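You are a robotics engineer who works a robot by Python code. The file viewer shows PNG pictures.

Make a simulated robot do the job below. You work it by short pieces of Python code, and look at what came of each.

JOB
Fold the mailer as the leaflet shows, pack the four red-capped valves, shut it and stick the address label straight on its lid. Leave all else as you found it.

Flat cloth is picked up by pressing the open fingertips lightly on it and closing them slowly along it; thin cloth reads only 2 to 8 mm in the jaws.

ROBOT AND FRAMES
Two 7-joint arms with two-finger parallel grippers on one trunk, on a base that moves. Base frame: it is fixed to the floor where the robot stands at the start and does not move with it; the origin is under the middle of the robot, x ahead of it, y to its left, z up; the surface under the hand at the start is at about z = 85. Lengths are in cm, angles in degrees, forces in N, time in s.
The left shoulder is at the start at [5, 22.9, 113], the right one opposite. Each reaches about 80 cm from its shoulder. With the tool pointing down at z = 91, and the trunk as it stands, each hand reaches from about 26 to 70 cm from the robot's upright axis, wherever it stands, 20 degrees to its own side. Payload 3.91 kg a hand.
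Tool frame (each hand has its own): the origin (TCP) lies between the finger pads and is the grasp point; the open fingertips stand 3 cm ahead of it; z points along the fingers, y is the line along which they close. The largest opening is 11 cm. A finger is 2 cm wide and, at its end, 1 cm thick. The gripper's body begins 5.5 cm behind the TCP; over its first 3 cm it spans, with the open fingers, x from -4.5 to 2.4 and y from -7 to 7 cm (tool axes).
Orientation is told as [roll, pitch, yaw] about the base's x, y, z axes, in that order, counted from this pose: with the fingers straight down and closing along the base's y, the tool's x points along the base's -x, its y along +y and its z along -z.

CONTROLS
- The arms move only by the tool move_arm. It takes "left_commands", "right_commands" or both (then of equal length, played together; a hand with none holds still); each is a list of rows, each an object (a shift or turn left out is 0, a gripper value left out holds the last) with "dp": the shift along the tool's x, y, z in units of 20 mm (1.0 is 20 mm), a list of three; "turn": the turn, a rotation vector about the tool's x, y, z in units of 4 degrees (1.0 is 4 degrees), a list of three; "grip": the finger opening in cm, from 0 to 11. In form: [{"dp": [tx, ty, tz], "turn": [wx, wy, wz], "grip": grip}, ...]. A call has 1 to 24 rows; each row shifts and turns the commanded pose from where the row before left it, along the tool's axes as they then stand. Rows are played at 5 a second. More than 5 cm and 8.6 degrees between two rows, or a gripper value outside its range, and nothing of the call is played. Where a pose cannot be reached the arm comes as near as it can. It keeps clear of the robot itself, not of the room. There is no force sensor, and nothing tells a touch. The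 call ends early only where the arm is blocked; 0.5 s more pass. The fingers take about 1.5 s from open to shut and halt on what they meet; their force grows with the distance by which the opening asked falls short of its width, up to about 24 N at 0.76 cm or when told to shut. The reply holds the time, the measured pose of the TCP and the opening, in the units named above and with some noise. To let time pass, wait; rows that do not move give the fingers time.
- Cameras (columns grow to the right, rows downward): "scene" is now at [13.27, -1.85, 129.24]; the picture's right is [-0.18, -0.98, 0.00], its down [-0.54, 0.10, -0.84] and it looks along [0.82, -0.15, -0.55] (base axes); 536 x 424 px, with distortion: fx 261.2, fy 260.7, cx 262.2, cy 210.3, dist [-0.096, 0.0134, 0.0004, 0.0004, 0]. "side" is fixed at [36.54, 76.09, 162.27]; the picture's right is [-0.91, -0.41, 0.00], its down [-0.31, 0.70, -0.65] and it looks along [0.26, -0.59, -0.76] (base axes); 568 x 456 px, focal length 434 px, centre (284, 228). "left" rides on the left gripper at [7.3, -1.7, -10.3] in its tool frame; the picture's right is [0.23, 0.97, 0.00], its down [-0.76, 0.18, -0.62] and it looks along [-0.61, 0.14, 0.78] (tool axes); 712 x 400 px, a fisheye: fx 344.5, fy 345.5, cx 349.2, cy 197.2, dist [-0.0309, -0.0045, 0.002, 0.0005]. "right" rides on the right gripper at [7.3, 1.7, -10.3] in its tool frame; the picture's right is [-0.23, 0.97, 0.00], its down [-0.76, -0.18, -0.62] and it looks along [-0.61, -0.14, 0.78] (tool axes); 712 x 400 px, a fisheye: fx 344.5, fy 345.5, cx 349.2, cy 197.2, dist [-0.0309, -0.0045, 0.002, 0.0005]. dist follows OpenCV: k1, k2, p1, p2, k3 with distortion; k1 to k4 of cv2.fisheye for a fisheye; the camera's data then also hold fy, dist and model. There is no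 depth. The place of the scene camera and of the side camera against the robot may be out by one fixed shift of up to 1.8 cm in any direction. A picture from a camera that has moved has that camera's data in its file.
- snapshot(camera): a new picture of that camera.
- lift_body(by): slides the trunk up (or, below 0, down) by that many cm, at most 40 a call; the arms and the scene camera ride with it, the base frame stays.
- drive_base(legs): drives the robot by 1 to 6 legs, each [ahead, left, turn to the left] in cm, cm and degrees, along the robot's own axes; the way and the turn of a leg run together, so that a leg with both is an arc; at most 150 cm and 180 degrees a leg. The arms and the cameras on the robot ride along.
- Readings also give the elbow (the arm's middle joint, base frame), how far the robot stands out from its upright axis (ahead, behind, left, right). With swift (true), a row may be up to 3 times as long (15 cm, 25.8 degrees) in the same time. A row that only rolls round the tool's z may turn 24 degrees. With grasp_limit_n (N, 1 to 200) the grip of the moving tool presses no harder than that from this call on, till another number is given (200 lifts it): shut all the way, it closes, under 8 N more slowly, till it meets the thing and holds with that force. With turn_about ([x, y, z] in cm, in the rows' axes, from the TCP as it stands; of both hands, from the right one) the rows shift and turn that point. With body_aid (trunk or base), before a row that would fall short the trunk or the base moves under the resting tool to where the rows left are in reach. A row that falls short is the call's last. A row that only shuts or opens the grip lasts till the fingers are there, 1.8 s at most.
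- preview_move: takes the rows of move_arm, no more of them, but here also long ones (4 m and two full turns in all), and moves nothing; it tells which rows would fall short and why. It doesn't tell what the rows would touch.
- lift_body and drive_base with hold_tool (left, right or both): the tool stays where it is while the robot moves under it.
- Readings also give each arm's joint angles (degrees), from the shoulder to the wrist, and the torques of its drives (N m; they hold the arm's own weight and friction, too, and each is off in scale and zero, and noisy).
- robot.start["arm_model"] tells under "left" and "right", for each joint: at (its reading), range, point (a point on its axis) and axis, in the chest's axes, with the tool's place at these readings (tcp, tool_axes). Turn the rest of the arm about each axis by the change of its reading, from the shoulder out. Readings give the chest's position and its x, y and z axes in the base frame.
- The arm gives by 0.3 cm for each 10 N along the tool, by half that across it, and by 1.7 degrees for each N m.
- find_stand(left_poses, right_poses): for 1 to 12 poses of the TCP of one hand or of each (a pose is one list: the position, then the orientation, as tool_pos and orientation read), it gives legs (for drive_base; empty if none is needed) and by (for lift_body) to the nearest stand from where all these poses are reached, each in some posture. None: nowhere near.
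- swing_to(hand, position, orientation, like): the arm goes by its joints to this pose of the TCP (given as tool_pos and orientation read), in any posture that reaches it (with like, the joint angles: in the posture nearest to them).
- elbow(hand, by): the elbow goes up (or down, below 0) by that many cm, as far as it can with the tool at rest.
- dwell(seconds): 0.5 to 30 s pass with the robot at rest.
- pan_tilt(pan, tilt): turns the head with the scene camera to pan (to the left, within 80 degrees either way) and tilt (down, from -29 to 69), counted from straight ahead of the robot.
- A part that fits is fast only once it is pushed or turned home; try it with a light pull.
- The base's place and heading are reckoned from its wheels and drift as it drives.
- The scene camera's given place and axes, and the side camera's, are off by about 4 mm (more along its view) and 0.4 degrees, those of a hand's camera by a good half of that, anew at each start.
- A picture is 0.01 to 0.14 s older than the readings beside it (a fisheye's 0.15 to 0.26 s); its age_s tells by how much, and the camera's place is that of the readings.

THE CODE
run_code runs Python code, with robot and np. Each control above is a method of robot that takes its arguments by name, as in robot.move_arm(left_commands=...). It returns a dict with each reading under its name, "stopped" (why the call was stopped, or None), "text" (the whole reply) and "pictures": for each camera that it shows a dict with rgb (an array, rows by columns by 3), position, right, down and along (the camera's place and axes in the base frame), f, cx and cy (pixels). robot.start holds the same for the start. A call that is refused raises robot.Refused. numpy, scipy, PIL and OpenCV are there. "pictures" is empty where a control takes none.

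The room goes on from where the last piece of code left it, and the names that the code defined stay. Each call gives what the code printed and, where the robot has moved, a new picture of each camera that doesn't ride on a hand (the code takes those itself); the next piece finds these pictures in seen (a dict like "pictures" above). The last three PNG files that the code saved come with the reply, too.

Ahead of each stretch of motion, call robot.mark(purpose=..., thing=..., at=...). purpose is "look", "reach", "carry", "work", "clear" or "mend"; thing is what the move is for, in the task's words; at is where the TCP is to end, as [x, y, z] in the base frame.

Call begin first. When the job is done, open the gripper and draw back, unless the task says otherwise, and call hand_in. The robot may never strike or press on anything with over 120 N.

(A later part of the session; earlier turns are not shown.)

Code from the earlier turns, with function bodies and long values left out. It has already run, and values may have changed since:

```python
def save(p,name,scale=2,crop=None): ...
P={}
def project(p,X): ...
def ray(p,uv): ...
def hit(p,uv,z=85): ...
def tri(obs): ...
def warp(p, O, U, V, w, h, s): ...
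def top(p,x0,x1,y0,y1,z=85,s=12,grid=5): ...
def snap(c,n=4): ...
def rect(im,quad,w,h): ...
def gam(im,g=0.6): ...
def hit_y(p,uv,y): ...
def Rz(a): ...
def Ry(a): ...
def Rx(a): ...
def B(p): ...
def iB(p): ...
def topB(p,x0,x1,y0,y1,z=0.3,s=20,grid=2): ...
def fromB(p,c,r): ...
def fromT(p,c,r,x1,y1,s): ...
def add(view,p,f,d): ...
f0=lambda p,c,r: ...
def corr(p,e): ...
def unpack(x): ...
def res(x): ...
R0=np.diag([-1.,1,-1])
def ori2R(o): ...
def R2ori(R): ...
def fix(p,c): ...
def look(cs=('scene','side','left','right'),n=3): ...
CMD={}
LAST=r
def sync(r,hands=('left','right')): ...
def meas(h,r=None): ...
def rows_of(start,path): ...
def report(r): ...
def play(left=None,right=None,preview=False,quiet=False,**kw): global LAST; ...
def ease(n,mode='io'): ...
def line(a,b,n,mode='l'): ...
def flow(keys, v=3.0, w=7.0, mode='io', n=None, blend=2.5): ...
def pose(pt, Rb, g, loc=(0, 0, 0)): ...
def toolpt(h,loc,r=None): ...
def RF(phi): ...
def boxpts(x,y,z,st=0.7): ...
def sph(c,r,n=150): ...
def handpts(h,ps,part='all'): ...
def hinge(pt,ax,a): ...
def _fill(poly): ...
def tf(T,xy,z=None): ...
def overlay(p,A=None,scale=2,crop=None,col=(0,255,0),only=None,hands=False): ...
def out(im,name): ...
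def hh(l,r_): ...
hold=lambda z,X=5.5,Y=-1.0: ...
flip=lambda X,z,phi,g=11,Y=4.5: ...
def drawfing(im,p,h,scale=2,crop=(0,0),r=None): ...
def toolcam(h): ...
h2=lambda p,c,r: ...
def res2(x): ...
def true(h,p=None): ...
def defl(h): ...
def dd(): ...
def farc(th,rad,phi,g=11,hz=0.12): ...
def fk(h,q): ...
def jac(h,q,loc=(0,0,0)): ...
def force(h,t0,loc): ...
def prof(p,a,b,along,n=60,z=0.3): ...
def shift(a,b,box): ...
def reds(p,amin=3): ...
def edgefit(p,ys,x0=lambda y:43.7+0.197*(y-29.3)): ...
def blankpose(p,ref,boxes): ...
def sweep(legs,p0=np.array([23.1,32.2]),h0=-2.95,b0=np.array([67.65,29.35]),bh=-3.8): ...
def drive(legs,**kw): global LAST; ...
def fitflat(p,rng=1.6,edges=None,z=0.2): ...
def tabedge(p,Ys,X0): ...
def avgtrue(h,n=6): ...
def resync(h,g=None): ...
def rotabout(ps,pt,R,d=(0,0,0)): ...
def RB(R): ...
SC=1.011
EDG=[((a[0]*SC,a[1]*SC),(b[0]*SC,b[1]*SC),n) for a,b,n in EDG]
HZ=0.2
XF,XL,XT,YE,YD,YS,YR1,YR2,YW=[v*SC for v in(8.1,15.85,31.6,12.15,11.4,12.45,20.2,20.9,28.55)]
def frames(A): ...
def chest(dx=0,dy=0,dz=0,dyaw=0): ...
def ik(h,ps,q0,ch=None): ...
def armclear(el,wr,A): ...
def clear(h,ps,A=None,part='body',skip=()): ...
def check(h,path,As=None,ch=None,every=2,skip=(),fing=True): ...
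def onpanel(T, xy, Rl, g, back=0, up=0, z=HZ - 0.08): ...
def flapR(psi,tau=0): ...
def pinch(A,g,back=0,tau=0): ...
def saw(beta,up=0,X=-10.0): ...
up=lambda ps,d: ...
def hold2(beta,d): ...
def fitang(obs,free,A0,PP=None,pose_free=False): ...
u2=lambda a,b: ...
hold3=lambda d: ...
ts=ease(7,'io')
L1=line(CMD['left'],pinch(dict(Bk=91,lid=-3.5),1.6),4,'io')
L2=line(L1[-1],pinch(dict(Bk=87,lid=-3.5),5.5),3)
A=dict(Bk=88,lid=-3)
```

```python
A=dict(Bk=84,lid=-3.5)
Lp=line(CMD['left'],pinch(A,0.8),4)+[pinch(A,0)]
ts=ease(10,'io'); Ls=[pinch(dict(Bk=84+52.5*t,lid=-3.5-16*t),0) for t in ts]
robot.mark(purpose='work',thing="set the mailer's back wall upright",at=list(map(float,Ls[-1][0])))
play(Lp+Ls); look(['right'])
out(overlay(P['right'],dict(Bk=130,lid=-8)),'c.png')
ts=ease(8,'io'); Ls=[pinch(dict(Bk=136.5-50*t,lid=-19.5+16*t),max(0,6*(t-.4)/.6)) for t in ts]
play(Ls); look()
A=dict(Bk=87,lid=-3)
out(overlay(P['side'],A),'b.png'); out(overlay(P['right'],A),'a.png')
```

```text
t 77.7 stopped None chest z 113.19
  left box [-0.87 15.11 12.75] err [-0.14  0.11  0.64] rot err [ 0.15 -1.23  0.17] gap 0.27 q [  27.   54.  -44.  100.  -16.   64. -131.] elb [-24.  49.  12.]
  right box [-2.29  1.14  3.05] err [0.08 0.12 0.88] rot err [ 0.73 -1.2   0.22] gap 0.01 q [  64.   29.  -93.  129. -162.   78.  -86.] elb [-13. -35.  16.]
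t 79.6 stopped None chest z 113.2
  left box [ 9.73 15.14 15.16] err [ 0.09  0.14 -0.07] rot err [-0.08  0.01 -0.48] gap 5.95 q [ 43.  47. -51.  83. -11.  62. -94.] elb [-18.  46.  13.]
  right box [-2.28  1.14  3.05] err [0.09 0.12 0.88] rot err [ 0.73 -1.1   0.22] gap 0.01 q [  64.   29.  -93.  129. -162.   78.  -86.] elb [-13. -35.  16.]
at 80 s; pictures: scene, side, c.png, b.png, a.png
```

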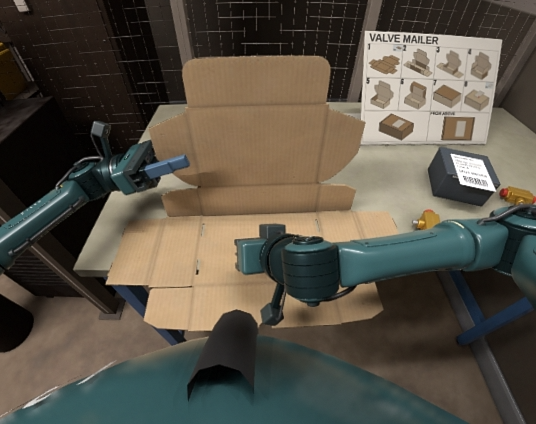

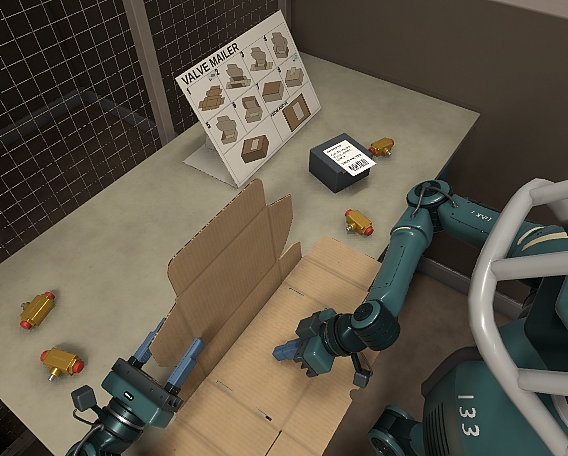

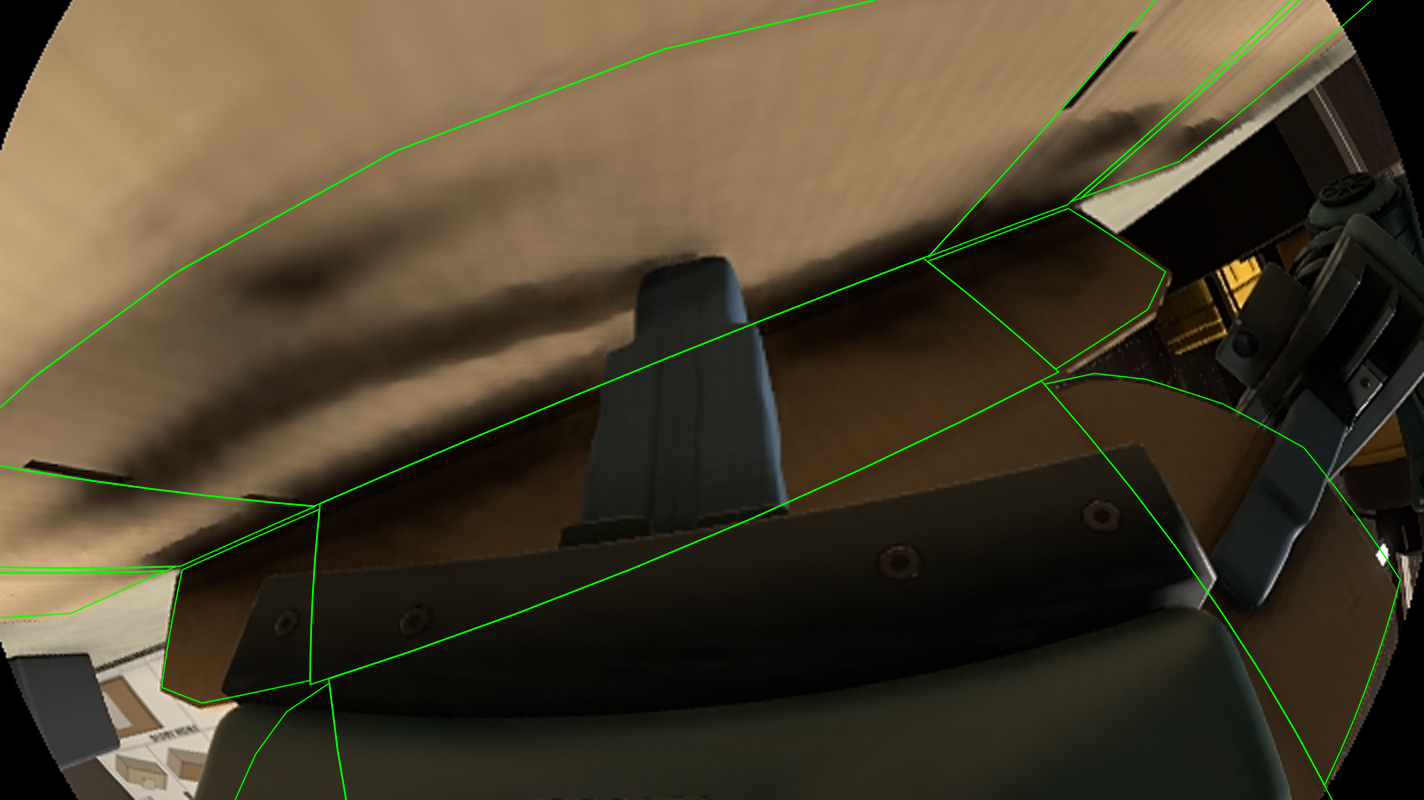

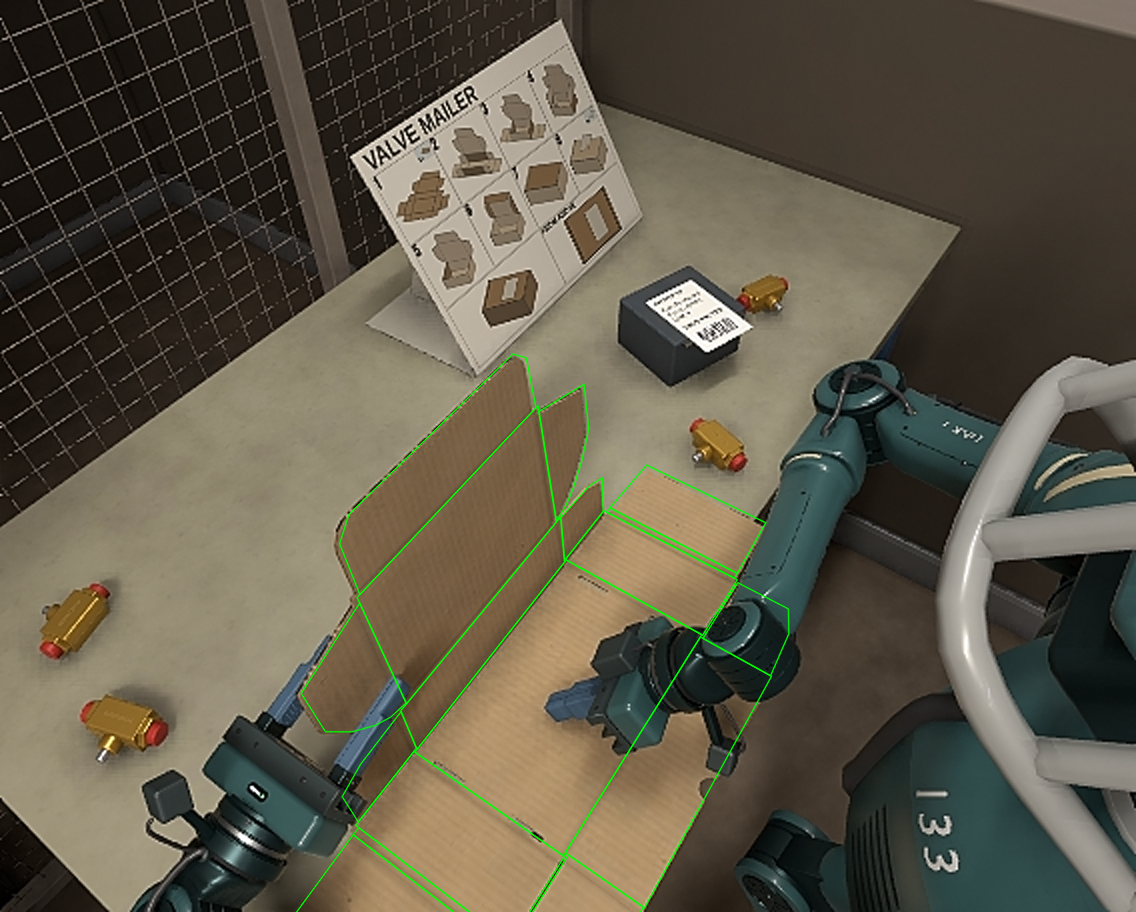

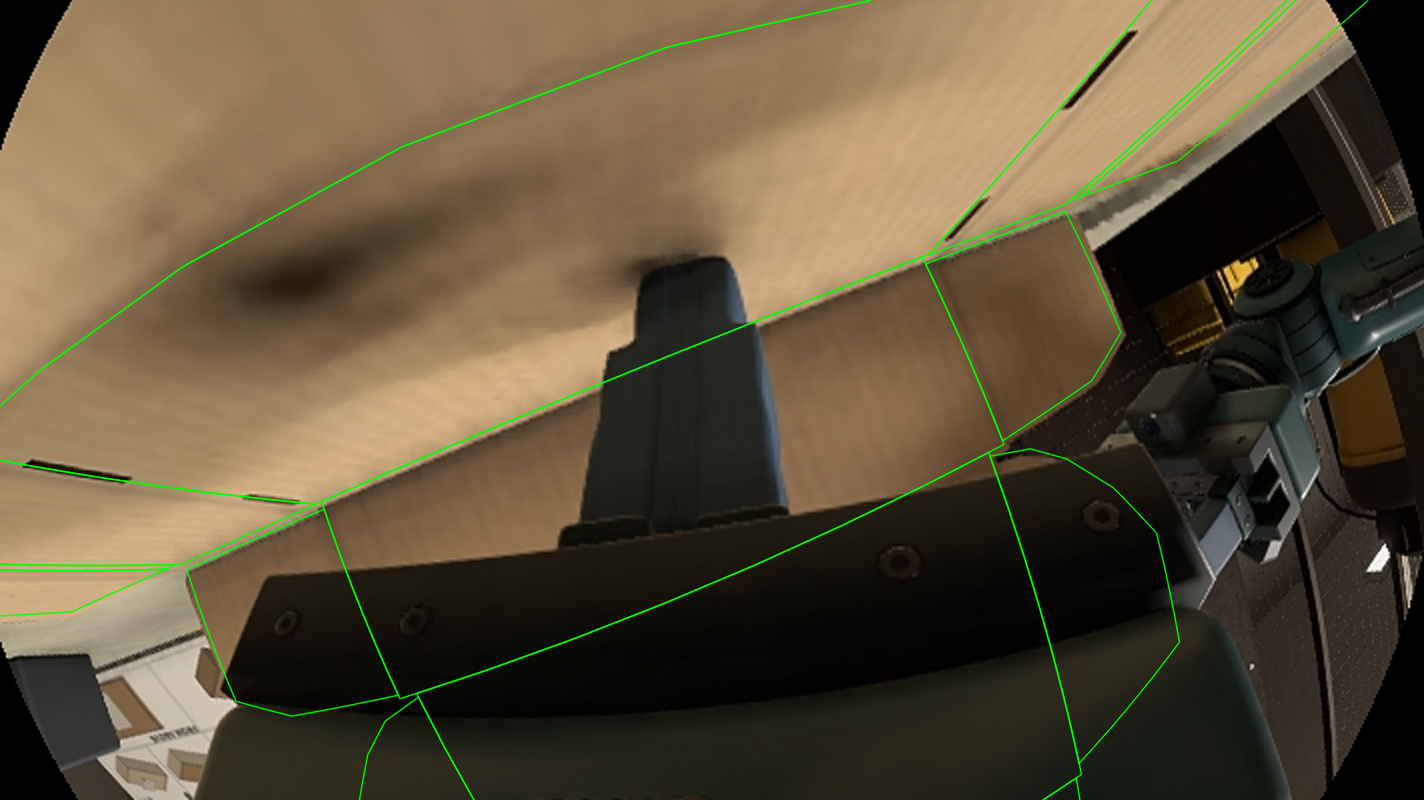

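```python
ST=dict(Bk=87,lid=-3)
def point(yaw,down,roll=0):
    # tool pointing along heading yaw, down degrees under the level; camera up at roll 0
    z=np.array([1.,0,0]); x=np.array([0,0,1.]); Rl=np.c_[x,np.cross(z,x),z]
    return Rz(yaw)@Ry(down)@Rx(roll)@Rl
TIPC=np.array([(a,b,3) for a in(-1,1) for b in(-1,1)],float)
def touch(T,xy,Rb,g=0,d=0,corners=TIPC):
    # closed fingertips touching the outer face of a panel at xy
    n=T[:3,2]; loc=corners[np.argmax((corners@Rb.T)@n)]
    return pose(tf(T,[[xy[0],xy[1],0.0+d]])[0],Rb,g,loc)
RH4=Rx(25)@R0
hold4=lambda d,X=2.0,Y=2.5: pose([X,Y,HZ+d],RH4,0,(0,-1,3))
RFW=point(-35,45)
def fw(th,r=6.2,d=0): return touch(frames(dict(F=th))['F'],(-XF-r,6.5),RFW,0,d)
loc0=(1,-1,3) if (RFW@[1,-1,3])[0]>(RFW@[1,1,3])[0] else (1,1,3)
f0=pose([-14.2,6.5,-3.3],RFW,0,loc0); fpre=pose([-18.5,9,-2.5],RFW,0,loc0)
ths=[-20,-8,5,18,31,44,57,70,83,96,108,118,126,131]
Fs=[fw(t) for t in ths]
ch=chest(-9)
wd=pinch(dict(Bk=87,lid=-3),5,back=8)
sh_=lambda ps,d:(ps[0]+np.array(LAST['chest axes'][0])*d,ps[1],ps[2])
Lp=flow([sh_(wd,-9),pose([-13,21,11],point(-55,30),1),pose([-21,13,4],RFW,0),fpre,f0],v=3.2,blend=2)
print(len(Lp)); check('left',Lp,ST,ch)
q=LAST['left_joint angles']
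for ps in Lp: q=ik('left',ps,q,ch)[0]
for t,ps in zip(ths,Fs):
    A={**ST,'F':max(t,0)}; q,e,el,wr=ik('left',ps,q,ch); print(t,clear('left',ps,A),'| hold',clear('right',hold4(0),A),hh(ps,hold4(0)),q.round(0),round(e,1),el.round(0),wr.round(0))
```

```text
20
0 [-0.2 23.1 13.1] body r2L 6.1 tab 3.2 | fing dL 6.2 tab 10.4 | arm 10.9 q [ 39.  54. -49.  78.  -9.  72. -97.] e0.0 el [-30.  49.  14.]
2 [-1.9 22.8 12.8] body r2L 6.6 tab 4.9 | fing dL 7.9 tab 10.7 | arm 11.9 q [ 36.  60. -49.  88. -10.  62. -97.] e0.0 el [-32.  51.  16.]
4 [-4.8 22.3 12.3] body r2L 7.2 tab 7.4 | fing sL 10.7 tab 10.9 | arm 13.4 q [ 33.  71. -49. 104. -13.  46. -95.] e0.0 el [-36.  54.  19.]
6 [-8.  21.8 11.8] body r2L 8.0 tab 8.2 | fing sL 9.7 tab 9.9 | arm 16.0 q [ 33.  82. -52. 119. -20.  29. -87.] e0.0 el [-38.  56.  24.]
8 [-11.2  21.3  11.3] body r2L 9.3 tab 10.5 | fing eFL 8.9 tab 9.8 | arm 19.4 q [ 38.  89. -59. 133. -56.  15. -51.] e0.0 el [-41.  57.  27.]
10 [-14.5  19.5   9.6] body r2L 11.0 tab 13.2 | fing eFL 7.0 tab 10.3 | arm 20.8 q [  40.   88.  -63.  144. -128.   22.   22.] e0.5 el [-40.  57.  27.]
12 [-18.2  15.8   6.5] body eFL 9.7 tab 16.0 | fing eFL 3.7 tab 11.5 | arm 16.2 q [  75.   73. -108.  144. -160.   37.   59.] e4.4 el [-33.  54.  25.]
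14 [-21.   12.3   2.8] body eFL 8.6 tab 16.8 | fing F 2.5 tab 13.2 | arm 14.1 q [  -4.   35.  -34.  144. -164.   74.   20.] e4.9 el [-44.  43.   2.]
16 [-20.4   9.3  -1.1] body eFL 5.3 tab 14.5 | fing F 2.8 tab 12.4 | arm 14.9 q [ -38.  -23.   -6.  144. -164.   74.  -50.] e3.3 el [-60.  14.   4.]
18 [-17.7   7.7  -1.8] body eFL 2.9 tab 11.7 | fing F 1.0 tab 9.6 | arm 12.2 q [ -32.  -23.   -5.  139. -164.   74.  -49.] e4.2 el [-58.  14.   3.]
19 [-17.1   7.3  -1.9] body eFL 2.3 tab 11.1 | fing F 0.6 tab 9.0 | arm 11.5 q [ -30.  -23.   -5.  138. -164.   74.  -48.] e4.4 el [-57.  14.   3.]
-20 eFL 1.9 tab 10.3 | hold Bk 2.0 tab 5.8 10.6 [ -25.  -23.   -2.  139. -164.   80.  -47.] 3.9 [-55.  14.   1.] [-27.  20.  11.]
-8 eFL 3.0 tab 11.3 | hold Bk 2.0 tab 5.8 10.7 [ -25.  -23.   -2.  141. -164.   83.  -46.] 4.2 [-55.  14.   1.] [-27.  21.  12.]
5 eFL 4.5 tab 13.0 | hold Bk 2.0 tab 5.8 10.5 [ -27.  -23.   -5.  144. -164.   83.  -45.] 5.3 [-56.  14.   2.] [-28.  20.  13.]
18 eFL 4.4 tab 13.7 | hold Bk 2.0 tab 5.8 10.6 [ -24.  -23.   -5.  144. -164.   86.  -44.] 5.7 [-54.  14.   1.] [-28.  20.  14.]
31 eFL 4.4 tab 14.1 | hold Bk 2.0 tab 5.8 10.4 [ -20.  -23.   -4.  144. -164.   90.  -42.] 6.0 [-52.  14.   1.] [-27.  21.  15.]
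44 eFL 4.4 tab 14.2 | hold Bk 2.0 tab 5.8 10.1 [ -15.  -23.   -3.  144. -164.   94.  -40.] 6.2 [-50.  14.   0.] [-26.  21.  16.]
57 eFL 4.5 tab 14.0 | hold Bk 2.0 tab 5.8 9.8 [ -11.  -23.   -2.  144. -164.   97.  -39.] 6.4 [-48.  14.  -0.] [-25.  21.  17.]
70 eFL 4.7 tab 13.5 | hold Bk 2.0 tab 5.8 8.8 [  -8.  -23.   -1.  144. -164.  100.  -38.] 6.5 [-47.  14.  -0.] [-24.  21.  18.]
83 eFL 4.8 tab 12.7 | hold Bk 2.0 tab 5.8 7.9 [  -4.  -23.   -0.  141. -164.  101.  -37.] 6.5 [-45.  14.  -0.] [-22.  21.  18.]
96 eFL 5.0 tab 11.7 | hold Bk 2.0 tab 5.8 7.1 [  -1.  -23.    1.  138. -164.  101.  -37.] 6.5 [-43.  14.  -0.] [-21.  21.  18.]
108 eFL 5.2 tab 10.7 | hold Bk 2.0 tab 5.8 6.7 [   1.  -23.    1.  136. -164.  100.  -37.] 6.5 [-42.  14.  -0.] [-20.  21.  18.]
118 eFL 5.4 tab 9.8 | hold Bk 2.0 tab 5.8 6.0 [   2.  -23.    2.  134. -164.   99.  -37.] 6.4 [-42.  14.  -0.] [-19.  21.  18.]
126 eFL 5.5 tab 9.0 | hold Bk 2.0 tab 5.8 5.5 [   2.  -23.    2.  132. -164.   97.  -38.] 6.3 [-41.  14.  -0.] [-18.  21.  17.]
131 eFL 5.6 tab 9.2 | hold Bk 2.0 tab 5.8 3.6 [   7.  -23.    2.  129. -164.   98.  -36.] 6.8 [-39.  13.   0.] [-16.  20.  18.]
at 80 s; pictures: none, as the robot has not moved
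```

```python
RFW=point(-45,58)
def fw(th,r=6.3,d=0,Y=6.5): return touch(frames(dict(F=th))['F'],(-XF-r,Y),RFW,0,d)
loc0=TIPC[np.argmax((TIPC@RFW.T)[:,0])]
f0=pose([-15.0,6.5,-3.3],RFW,0,loc0); fpre=pose([-17.5,7.5,-1.0],RFW,0,loc0)
Fs=[fw(t) for t in ths]
ch=chest(-9)
Lp=flow([sh_(wd,-9),pose([-9,17,12],point(-65,38),1),pose([-19.5,10.5,6],RFW,0),fpre,f0],v=3.2,blend=2)
print(len(Lp)); check('left',Lp,ST,ch)
q=LAST['left_joint angles']
for ps in Lp: q=ik('left',ps,q,ch)[0]
for t,ps in zip(ths,Fs):
    A={**ST,'F':max(t,0)}; q,e,el,wr=ik('left',ps,q,ch); print(t,iB(ps[0]),clear('left',ps,A),'| hold',clear('right',hold4(0),A),hh(ps,hold4(0)),q.round(0),round(e,1),el.round(0),wr.round(0))
```

```text
20
0 [-0.  23.  13.1] body r2L 6.1 tab 3.3 | fing dL 6.0 tab 10.5 | arm 10.9 q [ 40.  53. -49.  78.  -9.  72. -97.] e0.0 el [-29.  49.  14.]
2 [-1.2 22.2 13. ] body r2L 6.8 tab 5.4 | fing dL 7.1 tab 10.9 | arm 11.8 q [ 39.  58. -50.  86. -13.  64. -95.] e0.0 el [-31.  51.  15.]
4 [-3.1 20.9 12.8] body r2L 7.8 tab 8.0 | fing dL 9.0 tab 11.2 | arm 13.4 q [ 41.  66. -53.  99. -20.  50. -88.] e0.0 el [-33.  53.  18.]
6 [-5.2 19.5 12.5] body r2L 9.0 tab 9.2 | fing sL 10.3 tab 10.5 | arm 15.4 q [ 48.  73. -60. 111. -35.  38. -72.] e0.0 el [-34.  54.  22.]
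8 [-7.3 18.1 12.2] body r2L 10.4 tab 10.6 | fing sL 9.6 tab 9.8 | arm 18.1 q [ 60.  76. -71. 122. -63.  32. -42.] e0.0 el [-34.  55.  24.]
10 [-10.   16.4  11.4] body r2L 11.2 tab 11.9 | fing sL 8.5 tab 9.2 | arm 20.8 q [ 68.  74. -76. 132. -96.  38.  -5.] e0.0 el [-33.  55.  25.]
12 [-14.5  13.6   8.9] body eFL 9.9 tab 13.4 | fing eFL 5.7 tab 9.8 | arm 20.1 q [  66.   67.  -78.  143. -122.   53.   29.] e0.0 el [-30.  53.  23.]
14 [-18.8  10.8   6.1] body eFL 9.1 tab 15.8 | fing F 3.3 tab 12.0 | arm 18.8 q [  77.   51.  -95.  144. -132.   67.   55.] e2.0 el [-23.  48.  23.]
16 [-19.6   8.7   1.6] body eFL 5.9 tab 13.3 | fing F 1.4 tab 12.0 | arm 16.3 q [  74.   45. -104.  144. -147.   70.   66.] e0.1 el [-21.  45.  21.]
18 [-18.    7.7  -0.8] body eFL 3.0 tab 10.6 | fing F 0.5 tab 10.3 | arm 13.5 q [  72.   42. -105.  138. -149.   67.   65.] e0.0 el [-20.  44.  20.]
19 [-17.4   7.5  -1.3] body eFL 2.3 tab 9.9 | fing F 0.3 tab 9.8 | arm 12.8 q [  72.   42. -105.  137. -149.   66.   65.] e0.0 el [-20.  44.  20.]
-20 [-15.06   8.93  -0.13] eFL 2.0 tab 8.7 | hold Bk 2.0 tab 5.8 6.8 [  75.   46. -105.  135. -143.   62.   60.] 0.0 [-21.  46.  22.] [-22.  16.  16.]
-8 [-15.42   8.93   1.14] eFL 3.3 tab 9.8 | hold Bk 2.0 tab 5.8 7.1 [  77.   46. -104.  137. -141.   63.   60.] 0.0 [-21.  46.  22.] [-23.  16.  17.]
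5 [-16.91   7.52   2.56] eFL 4.5 tab 11.9 | hold Bk 2.0 tab 5.8 7.0 [  77.   42. -102.  140. -140.   68.   64.] 0.0 [-20.  44.  23.] [-24.  15.  19.]
18 [-16.67   7.52   3.97] eFL 4.4 tab 12.7 | hold Bk 2.0 tab 5.8 7.1 [  80.   43. -101.  140. -137.   68.   64.] 0.0 [-20.  44.  23.] [-24.  15.  20.]
31 [-16.12   7.52   5.29] eFL 4.3 tab 13.4 | hold Bk 2.0 tab 5.8 7.2 [  82.   43.  -99.  140. -133.   68.   62.] 0.0 [-20.  44.  24.] [-23.  15.  21.]
44 [-15.29   7.52   6.45] eFL 4.3 tab 13.7 | hold Bk 2.0 tab 5.8 7.2 [  84.   43.  -98.  139. -130.   68.   61.] 0.0 [-19.  44.  25.] [-22.  15.  23.]
57 [-14.22   7.52   7.39] eFL 4.3 tab 13.7 | hold Bk 2.0 tab 5.8 7.2 [  85.   44.  -97.  138. -127.   67.   59.] 0.0 [-19.  45.  26.] [-21.  15.  24.]
70 [-12.96   7.52   8.07] eFL 4.4 tab 13.4 | hold Bk 2.0 tab 5.8 7.0 [  86.   44.  -96.  136. -124.   66.   56.] 0.0 [-19.  45.  27.] [-20.  15.  24.]
83 [-11.59   7.52   8.44] eFL 4.6 tab 12.9 | hold Bk 2.0 tab 5.8 6.8 [  87.   44.  -95.  133. -122.   65.   54.] 0.0 [-19.  45.  27.] [-19.  15.  25.]
96 [-10.16   7.52   8.5 ] eFL 4.7 tab 12.2 | hold Bk 2.0 tab 5.8 6.6 [  87.   44.  -95.  130. -120.   64.   51.] 0.0 [-19.  45.  27.] [-17.  15.  25.]
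108 [-8.86  7.52  8.27] eFL 4.9 tab 11.5 | hold Bk 2.0 tab 5.8 5.8 [  87.   43.  -95.  128. -120.   63.   49.] 0.0 [-19.  44.  27.] [-16.  15.  24.]
118 [-7.84  7.52  7.87] eFL 5.1 tab 10.7 | hold Bk 2.0 tab 5.8 5.1 [  87.   43.  -96.  126. -119.   62.   47.] 0.0 [-19.  44.  27.] [-15.  15.  24.]
126 [-7.08  7.52  7.43] eFL 5.2 tab 10.1 | hold Bk 2.0 tab 5.8 4.7 [  87.   43.  -96.  124. -119.   61.   46.] 0.0 [-19.  44.  27.] [-14.  15.  24.]
131 [-6.64  7.52  7.1 ] eFL 5.3 tab 9.6 | hold Bk 2.0 tab 5.8 4.5 [  86.   42.  -96.  123. -119.   60.   46.] 0.0 [-19.  44.  26.] [-14.  15.  23.]
at 80 s; pictures: none, as the robot has not moved
```

```python
Lp=line(CMD['left'],pinch(dict(Bk=87,lid=-3),3.5,back=8),7,'io')
Rp=flow([CMD['right'],hold3(1.2),hold4(1.5),hold4(0.6)],v=2,w=7.5,blend=.5)
print(len(Rp),[clear('right',p,ST) for p in Rp[::2]])
robot.mark(purpose='clear',thing="the mailer's lid flap",at=list(map(float,Lp[-1][0])))
play(Lp,Rp)
robot.mark(purpose='reach',thing="the mailer's front wall",at=list(map(float,f0[0])))
c0,c1,dy=drive([[-10,0,0]],hold_tool='right'); dd()
resync('left'); resync('right'); look()
E2=[e for e in EDG if abs(e[0][1])>20.5 or e[0][0]<-8]
print(fitflat(P['scene'],1,E2),fitflat(P['side'],1,E2))
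out(overlay(P['scene'],ST),'a.png'); out(overlay(P['right'],ST),'b.png'); out(overlay(P['left'],ST),'c.png')
```

```text
10 ['F 2.7 tab 3.8', 'base 5.4 tab 5.6', 'base 6.1 tab 6.3', 'Bk 3.8 tab 6.9', 'Bk 2.1 tab 7.0']
t 82.6 stopped None chest z 113.13
  left box [ 9.23 22.63 13.22] err [ 0.01 -0.1   0.03] rot err [-0.    0.18  0.03] gap 3.53 q [ 40.  53. -49.  76.  -8.  74. -97.] elb [-20.  48.  14.]
  right box [2.03 2.13 3.86] err [ 0.03 -0.01 -0.08] rot err [-0.1  -0.1  -0.16] gap 0.01 q [  70.   25.  -78.  100.  -99.   73. -111.] elb [-10. -33.  18.]
['t: 85.3', 'left_tool_pos: [55.09, 64.54, 98.29]'] [2.5, 53.05, -11.6] [  2.46  52.86 113.13] 0.1572894562381573
t 85.3 stopped None chest z 113.11
  left box [-0.74 23.14 13.29] err [-0.   -0.25  0.1 ] rot err [ 0.19  0.13 -0.04] gap 3.53 q [ 40.  53. -49.  76.  -8.  74. -97.] elb [-30.  49.  14.]
  right box [2.28 2.09 3.91] err [ 0.28 -0.05 -0.03] rot err [-0.    0.1   0.04] gap 0.01 q [  73.   16.  -75.   73.  -93.   75. -130.] elb [-18. -28.  20.]
left defl [ 0.14 -0.24 -0.06] [-0.1   0.24 -0.11] tq [10.48, 5.91, 5.12, 2.38, 0.95, 0.18, -0.03]
right defl [ 0.21  0.1  -0.06] [ 0.13 -0.13  0.17] tq [15.58, -0.82, 5.62, 2.58, 0.22, -0.27, -0.11]
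numpy/_core/fromnumeric.py:3860: RuntimeWarning: Mean of empty slice.
  return _methods._mean(a, axis=axis, dtype=dtype,
numpy/_core/_methods.py:144: RuntimeWarning: invalid value encountered in scalar divide
  ret = ret.dtype.type(ret / rcount)
(array([-0.12,  0.09, -0.01]), 22, np.float64(0.04671770250795837)) (array([0., 0., 0.]), 0, np.float64(nan))
at 85 s; pictures: scene, side, a.png, b.png, c.png
```

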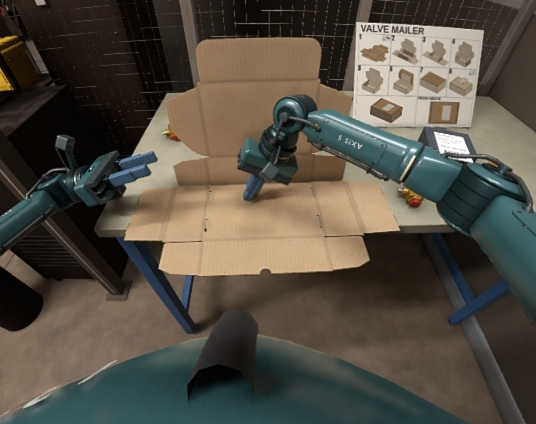

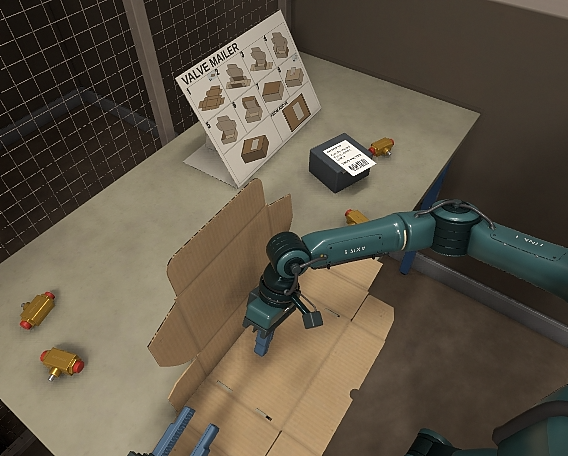

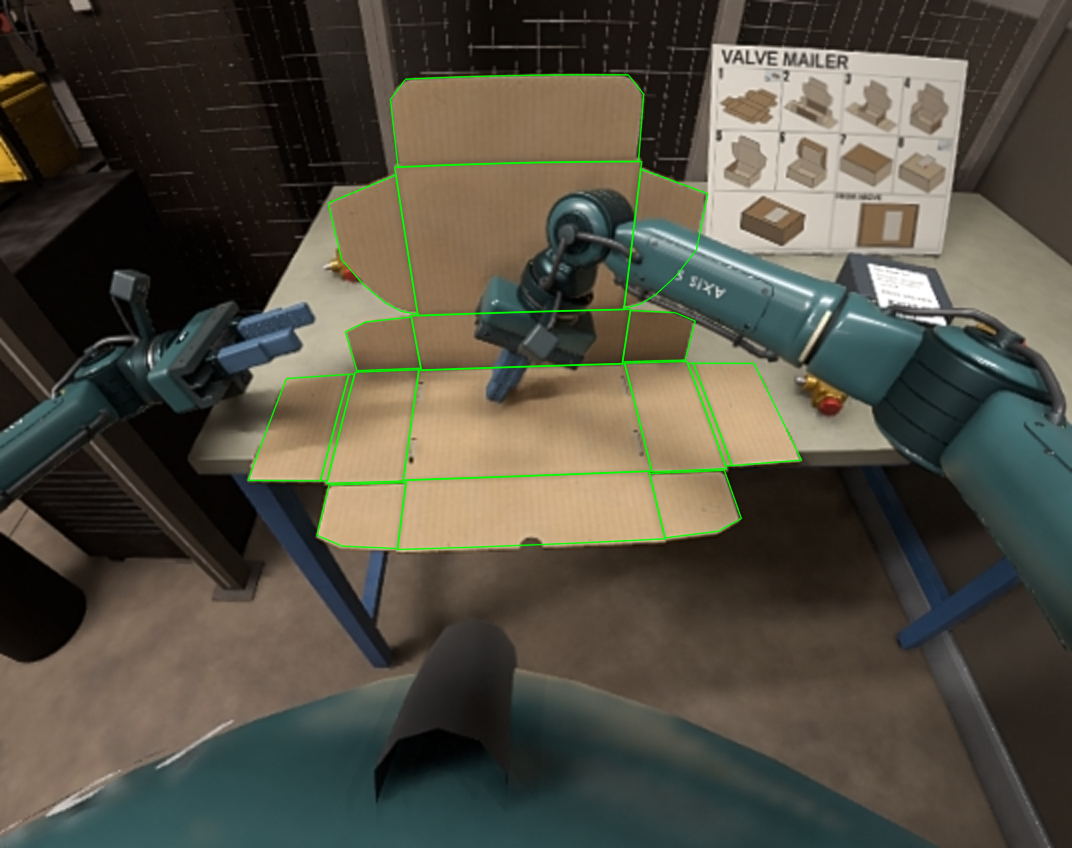

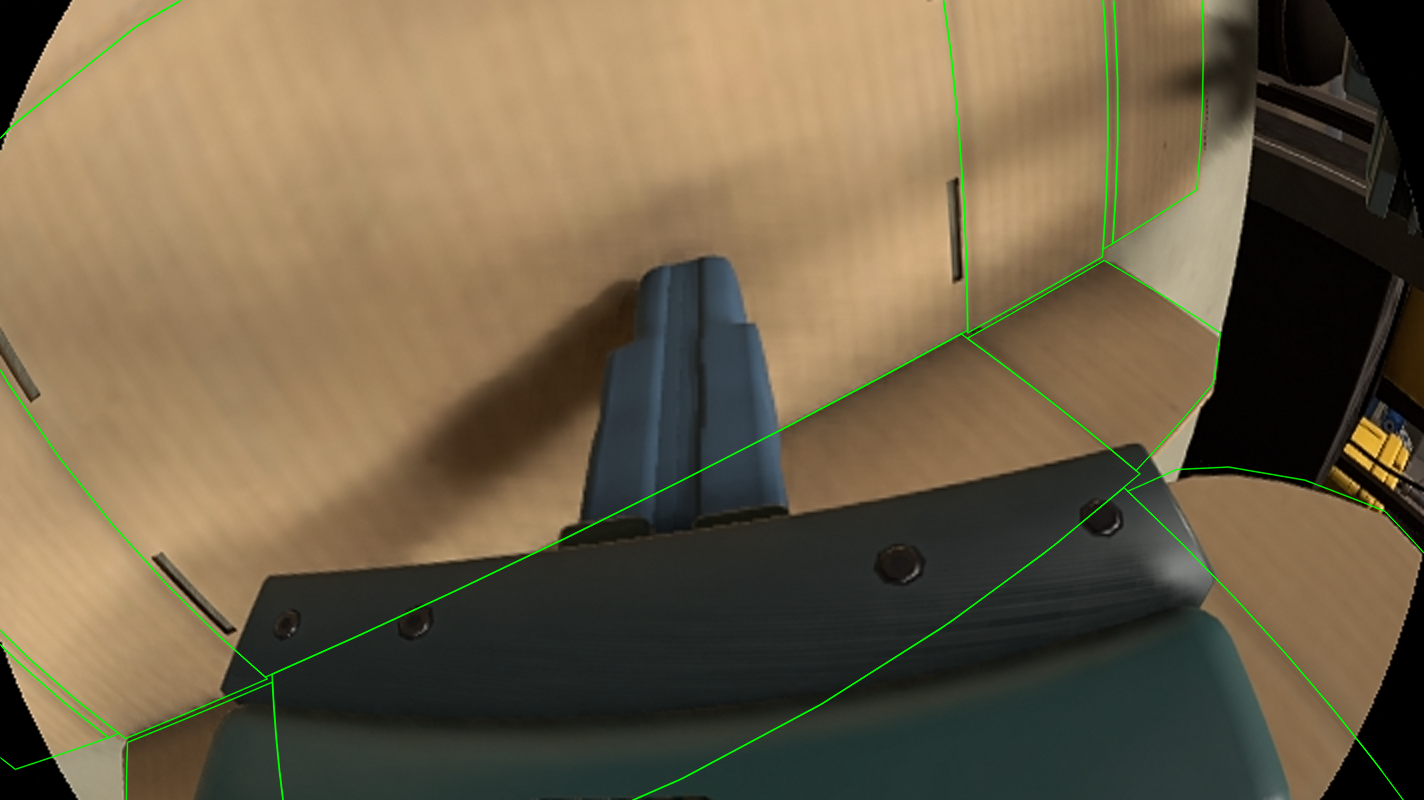

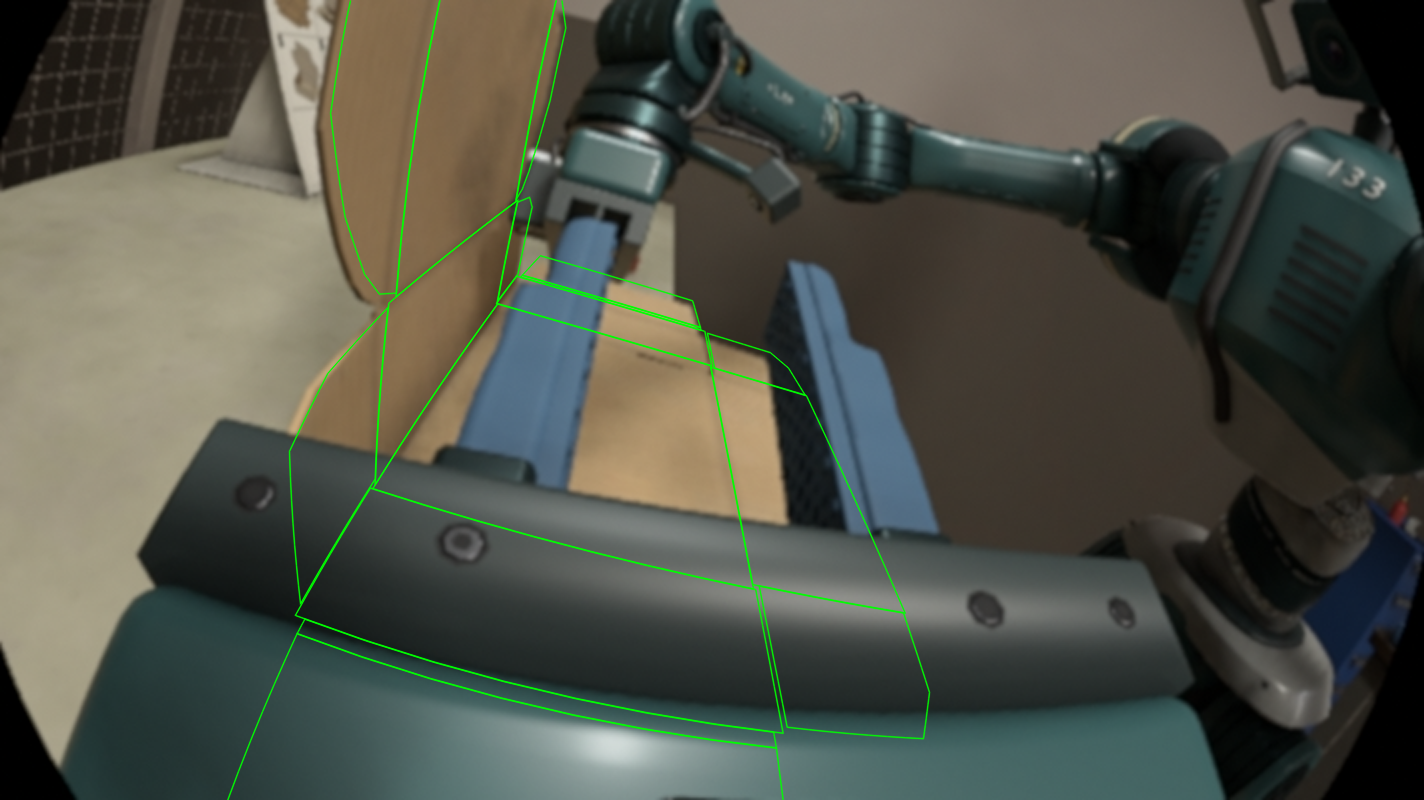

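```python
Lp=flow([CMD['left'],pose([-9,17,12],point(-65,38),1),pose([-18.8,9.5,5.5],RFW,0),fpre,f0],v=3.2,blend=2,mode='i')
Fs=[fw(t) for t in[-12,0,13,26,39,52,65,78,91,103,114,123,129,132]]
Rp=[CMD['right']]*6+line(CMD['right'],hold4(0.2,1.3),3)+line(hold4(0.2,1.3),hold4(-1.35,1.3),4)
r=play(Lp+Fs,Rp,preview=True)
if 'every row' in r['text']:
    robot.mark(purpose='reach',thing="the mailer's front wall",at=list(map(float,f0[0])))
    play(Lp,Rp); look(['left']); out(overlay(P['left'],ST),'c.png'); print(force('right',np.array([15.58,-0.82,5.62,2.58,0.22,-0.27,-0.11]),(0,-1,3)))
```

```text
left hand would fall short: row 12 (row 12: joint 4 at its end (1 is at the shoulder); short by 3.4 cm and 6.0 degrees; another posture of the arm reaches the last pose; with body_aid the robot looks for a place from which the rows are in reach)
at 85 s; pictures: scene, side
```

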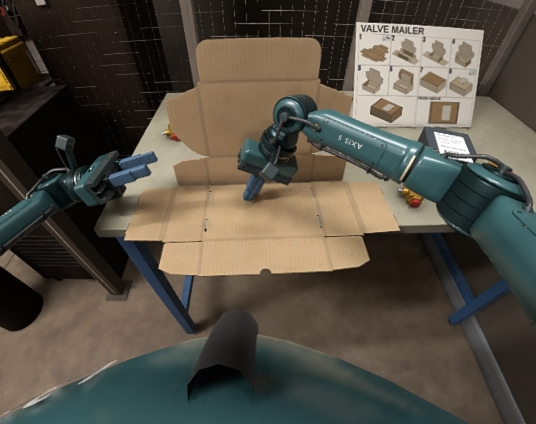

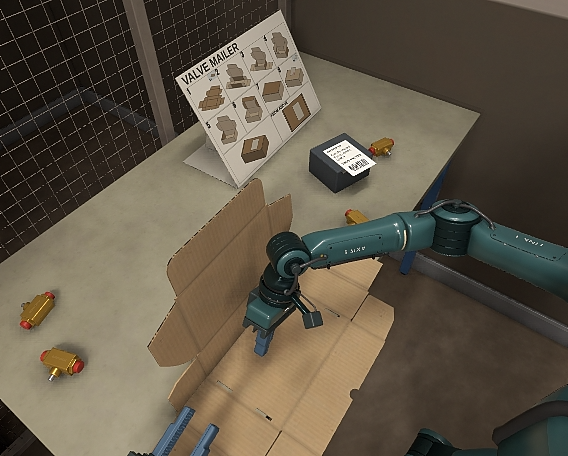

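```python
for Y,yaw,dn in[(4,-45,60),(2.5,-45,60),(2.5,-45,63)]:
    RFW=point(yaw,dn); loc0=TIPC[np.argmax((TIPC@RFW.T)[:,0])]
    f0=pose([-15.2,Y,-3.2],RFW,0,loc0); fpre=pose([-17.0,Y+.5,-0.5],RFW,0,loc0)
    Lp=flow([CMD['left'],pose([-8,16,12],point(-70,45),1),pose([-17.2,Y+1.5,2.5],point(-55,66),0,loc0),fpre,f0],v=3.2,blend=1.5,mode='i')
    Fs=[fw(t,Y=Y) for t in[-12,0,13,26,39,52,65,78,91,103,114,123,129,132]]
    Rp=[CMD['right']]*4+line(CMD['right'],hold4(0.2,1.3,-1),4)+line(hold4(0.2,1.3,-1),hold4(-1.35,1.3,-1),4)
    print(Y,yaw,dn,hh(Fs[-1],Rp[-1]),[clear('left',p,ST,'fing') for p in Lp[-8:]])
    r=play(Lp+Fs,Rp,preview=True)
```

```text
4 -45 60 4.2 ['F 6.4 tab 8.3', 'F 5.2 tab 8.9', 'F 3.9 tab 9.7', 'F 2.6 tab 10.8', 'F 2.3 tab 11.9', 'F 1.3 tab 11.8', 'F 1.0 tab 11.3', 'F 0.2 tab 9.9']
every row is in reach
2.5 -45 60 3.0 ['F 5.9 tab 8.5', 'F 4.8 tab 9.1', 'F 3.6 tab 9.9', 'F 2.5 tab 11.0', 'F 2.2 tab 11.9', 'F 1.2 tab 11.8', 'F 1.0 tab 11.2', 'F 0.2 tab 9.8']
every row is in reach
2.5 -45 63 2.6 ['F 6.1 tab 8.4', 'F 4.9 tab 9.0', 'F 3.8 tab 9.7', 'F 2.6 tab 10.8', 'F 2.3 tab 11.8', 'F 1.3 tab 11.8', 'F 1.0 tab 11.2', 'F 0.2 tab 9.8']
every row is in reach
at 85 s; pictures: scene, side
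```

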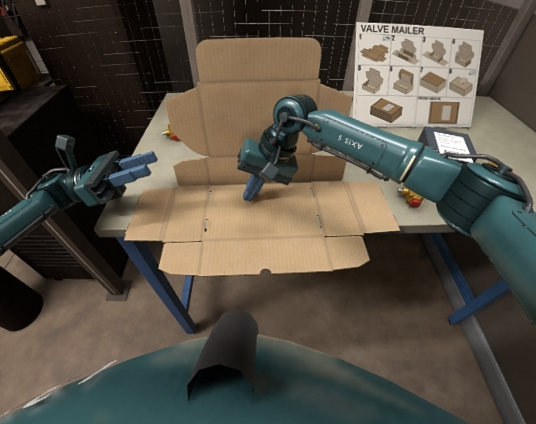

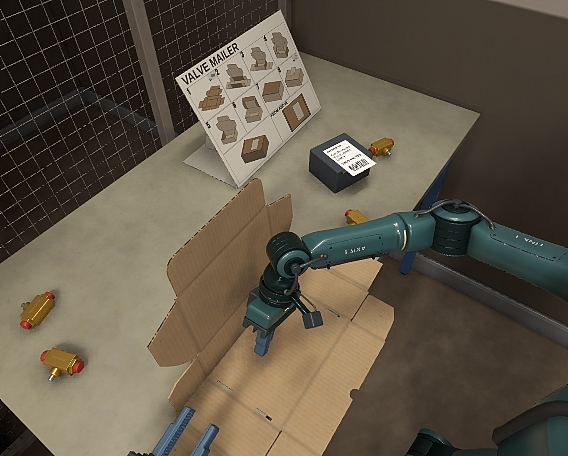

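```python
Y=4; RFW=point(-45,60); loc0=TIPC[np.argmax((TIPC@RFW.T)[:,0])]
f0=pose([-15.2,Y,-3.2],RFW,0,loc0); fpre=pose([-17.0,Y+.5,-0.5],RFW,0,loc0)
Lp=flow([CMD['left'],pose([-8,16,12],point(-70,45),1),pose([-17.2,Y+1.5,2.5],point(-55,66),0,loc0),fpre,f0],v=3.2,blend=1.5,mode='i')
Fs=[fw(t,Y=Y) for t in[-20,-10,2,14,27,40,53,66,79,92,104,115,124,130,133]]
Rp=line(CMD['right'],hold4(0.3,1.3,0),5)+line(hold4(0.3,1.3,0),hold4(-1.35,1.3,0),4)
robot.mark(purpose='reach',thing="the mailer's front wall",at=list(map(float,f0[0])))
r=play(Lp,Rp); look(['left']); out(overlay(P['left'],ST),'c.png'); print(force('right',np.array([15.58,-0.82,5.62,2.58,0.22,-0.27,-0.11]),(0,-1,3)))
if not r['stopped'] and np.linalg.norm(meas('left')[0]-CMD['left'][0])<.5:
    robot.mark(purpose='work',thing="fold up the mailer's front wall",at=list(map(float,Fs[-1][0])))
    play(Fs); dd(); look(); A={**ST,'F':130}
    out(overlay(P['side'],A,4,(220,230,430,456)),'a.png'); out(overlay(P['right'],A),'b.png'); out(overlay(P['left'],A),'c.png')
```

```text
t 89.9 stopped None chest z 113.12
  left box [-17.83   4.92  -1.15] err [-0.25 -0.04 -0.05] rot err [ 0.08  0.2  -0.11] gap 0.0 q [  63.   37.  -94.  133. -145.   73.   58.] elb [-21.  42.  16.]
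  right box [ 1.29 -0.31  3.27] err [-0.01  0.05  1.28] rot err [ 0.3  -0.1   0.04] gap 0.01 q [  71.   21.  -75.   77.  -93.   74. -131.] elb [-19. -31.  19.]
[-2.84 -4.21 19.13]
t 93.2 stopped None chest z 113.12
  left box [-6.65  4.9   7.52] err [-0.23 -0.07  0.48] rot err [-0.21 -0.21 -0.26] gap 0.0 q [  76.   36.  -83.  118. -120.   70.   41.] elb [-19.  41.  22.]
  right box [ 1.59 -0.36  3.3 ] err [0.29 0.   1.31] rot err [ 0.6  -1.1  -0.25] gap 0.01 q [  71.   21.  -75.   77.  -93.   73. -131.] elb [-19. -31.  19.]
left defl [-0.14 -0.03  0.31] [-0.36 -0.21 -0.18] tq [9.27, 1.52, 3.7, -0.52, -0.48, 0.17, 0.01]
right defl [0.39 0.03 1.1 ] [ 0.79 -1.29 -0.27] tq [5.1, -0.85, -1.7, 1.79, 0.54, 1.68, -0.06]
at 93 s; pictures: scene, side, a.png, b.png, c.png
```

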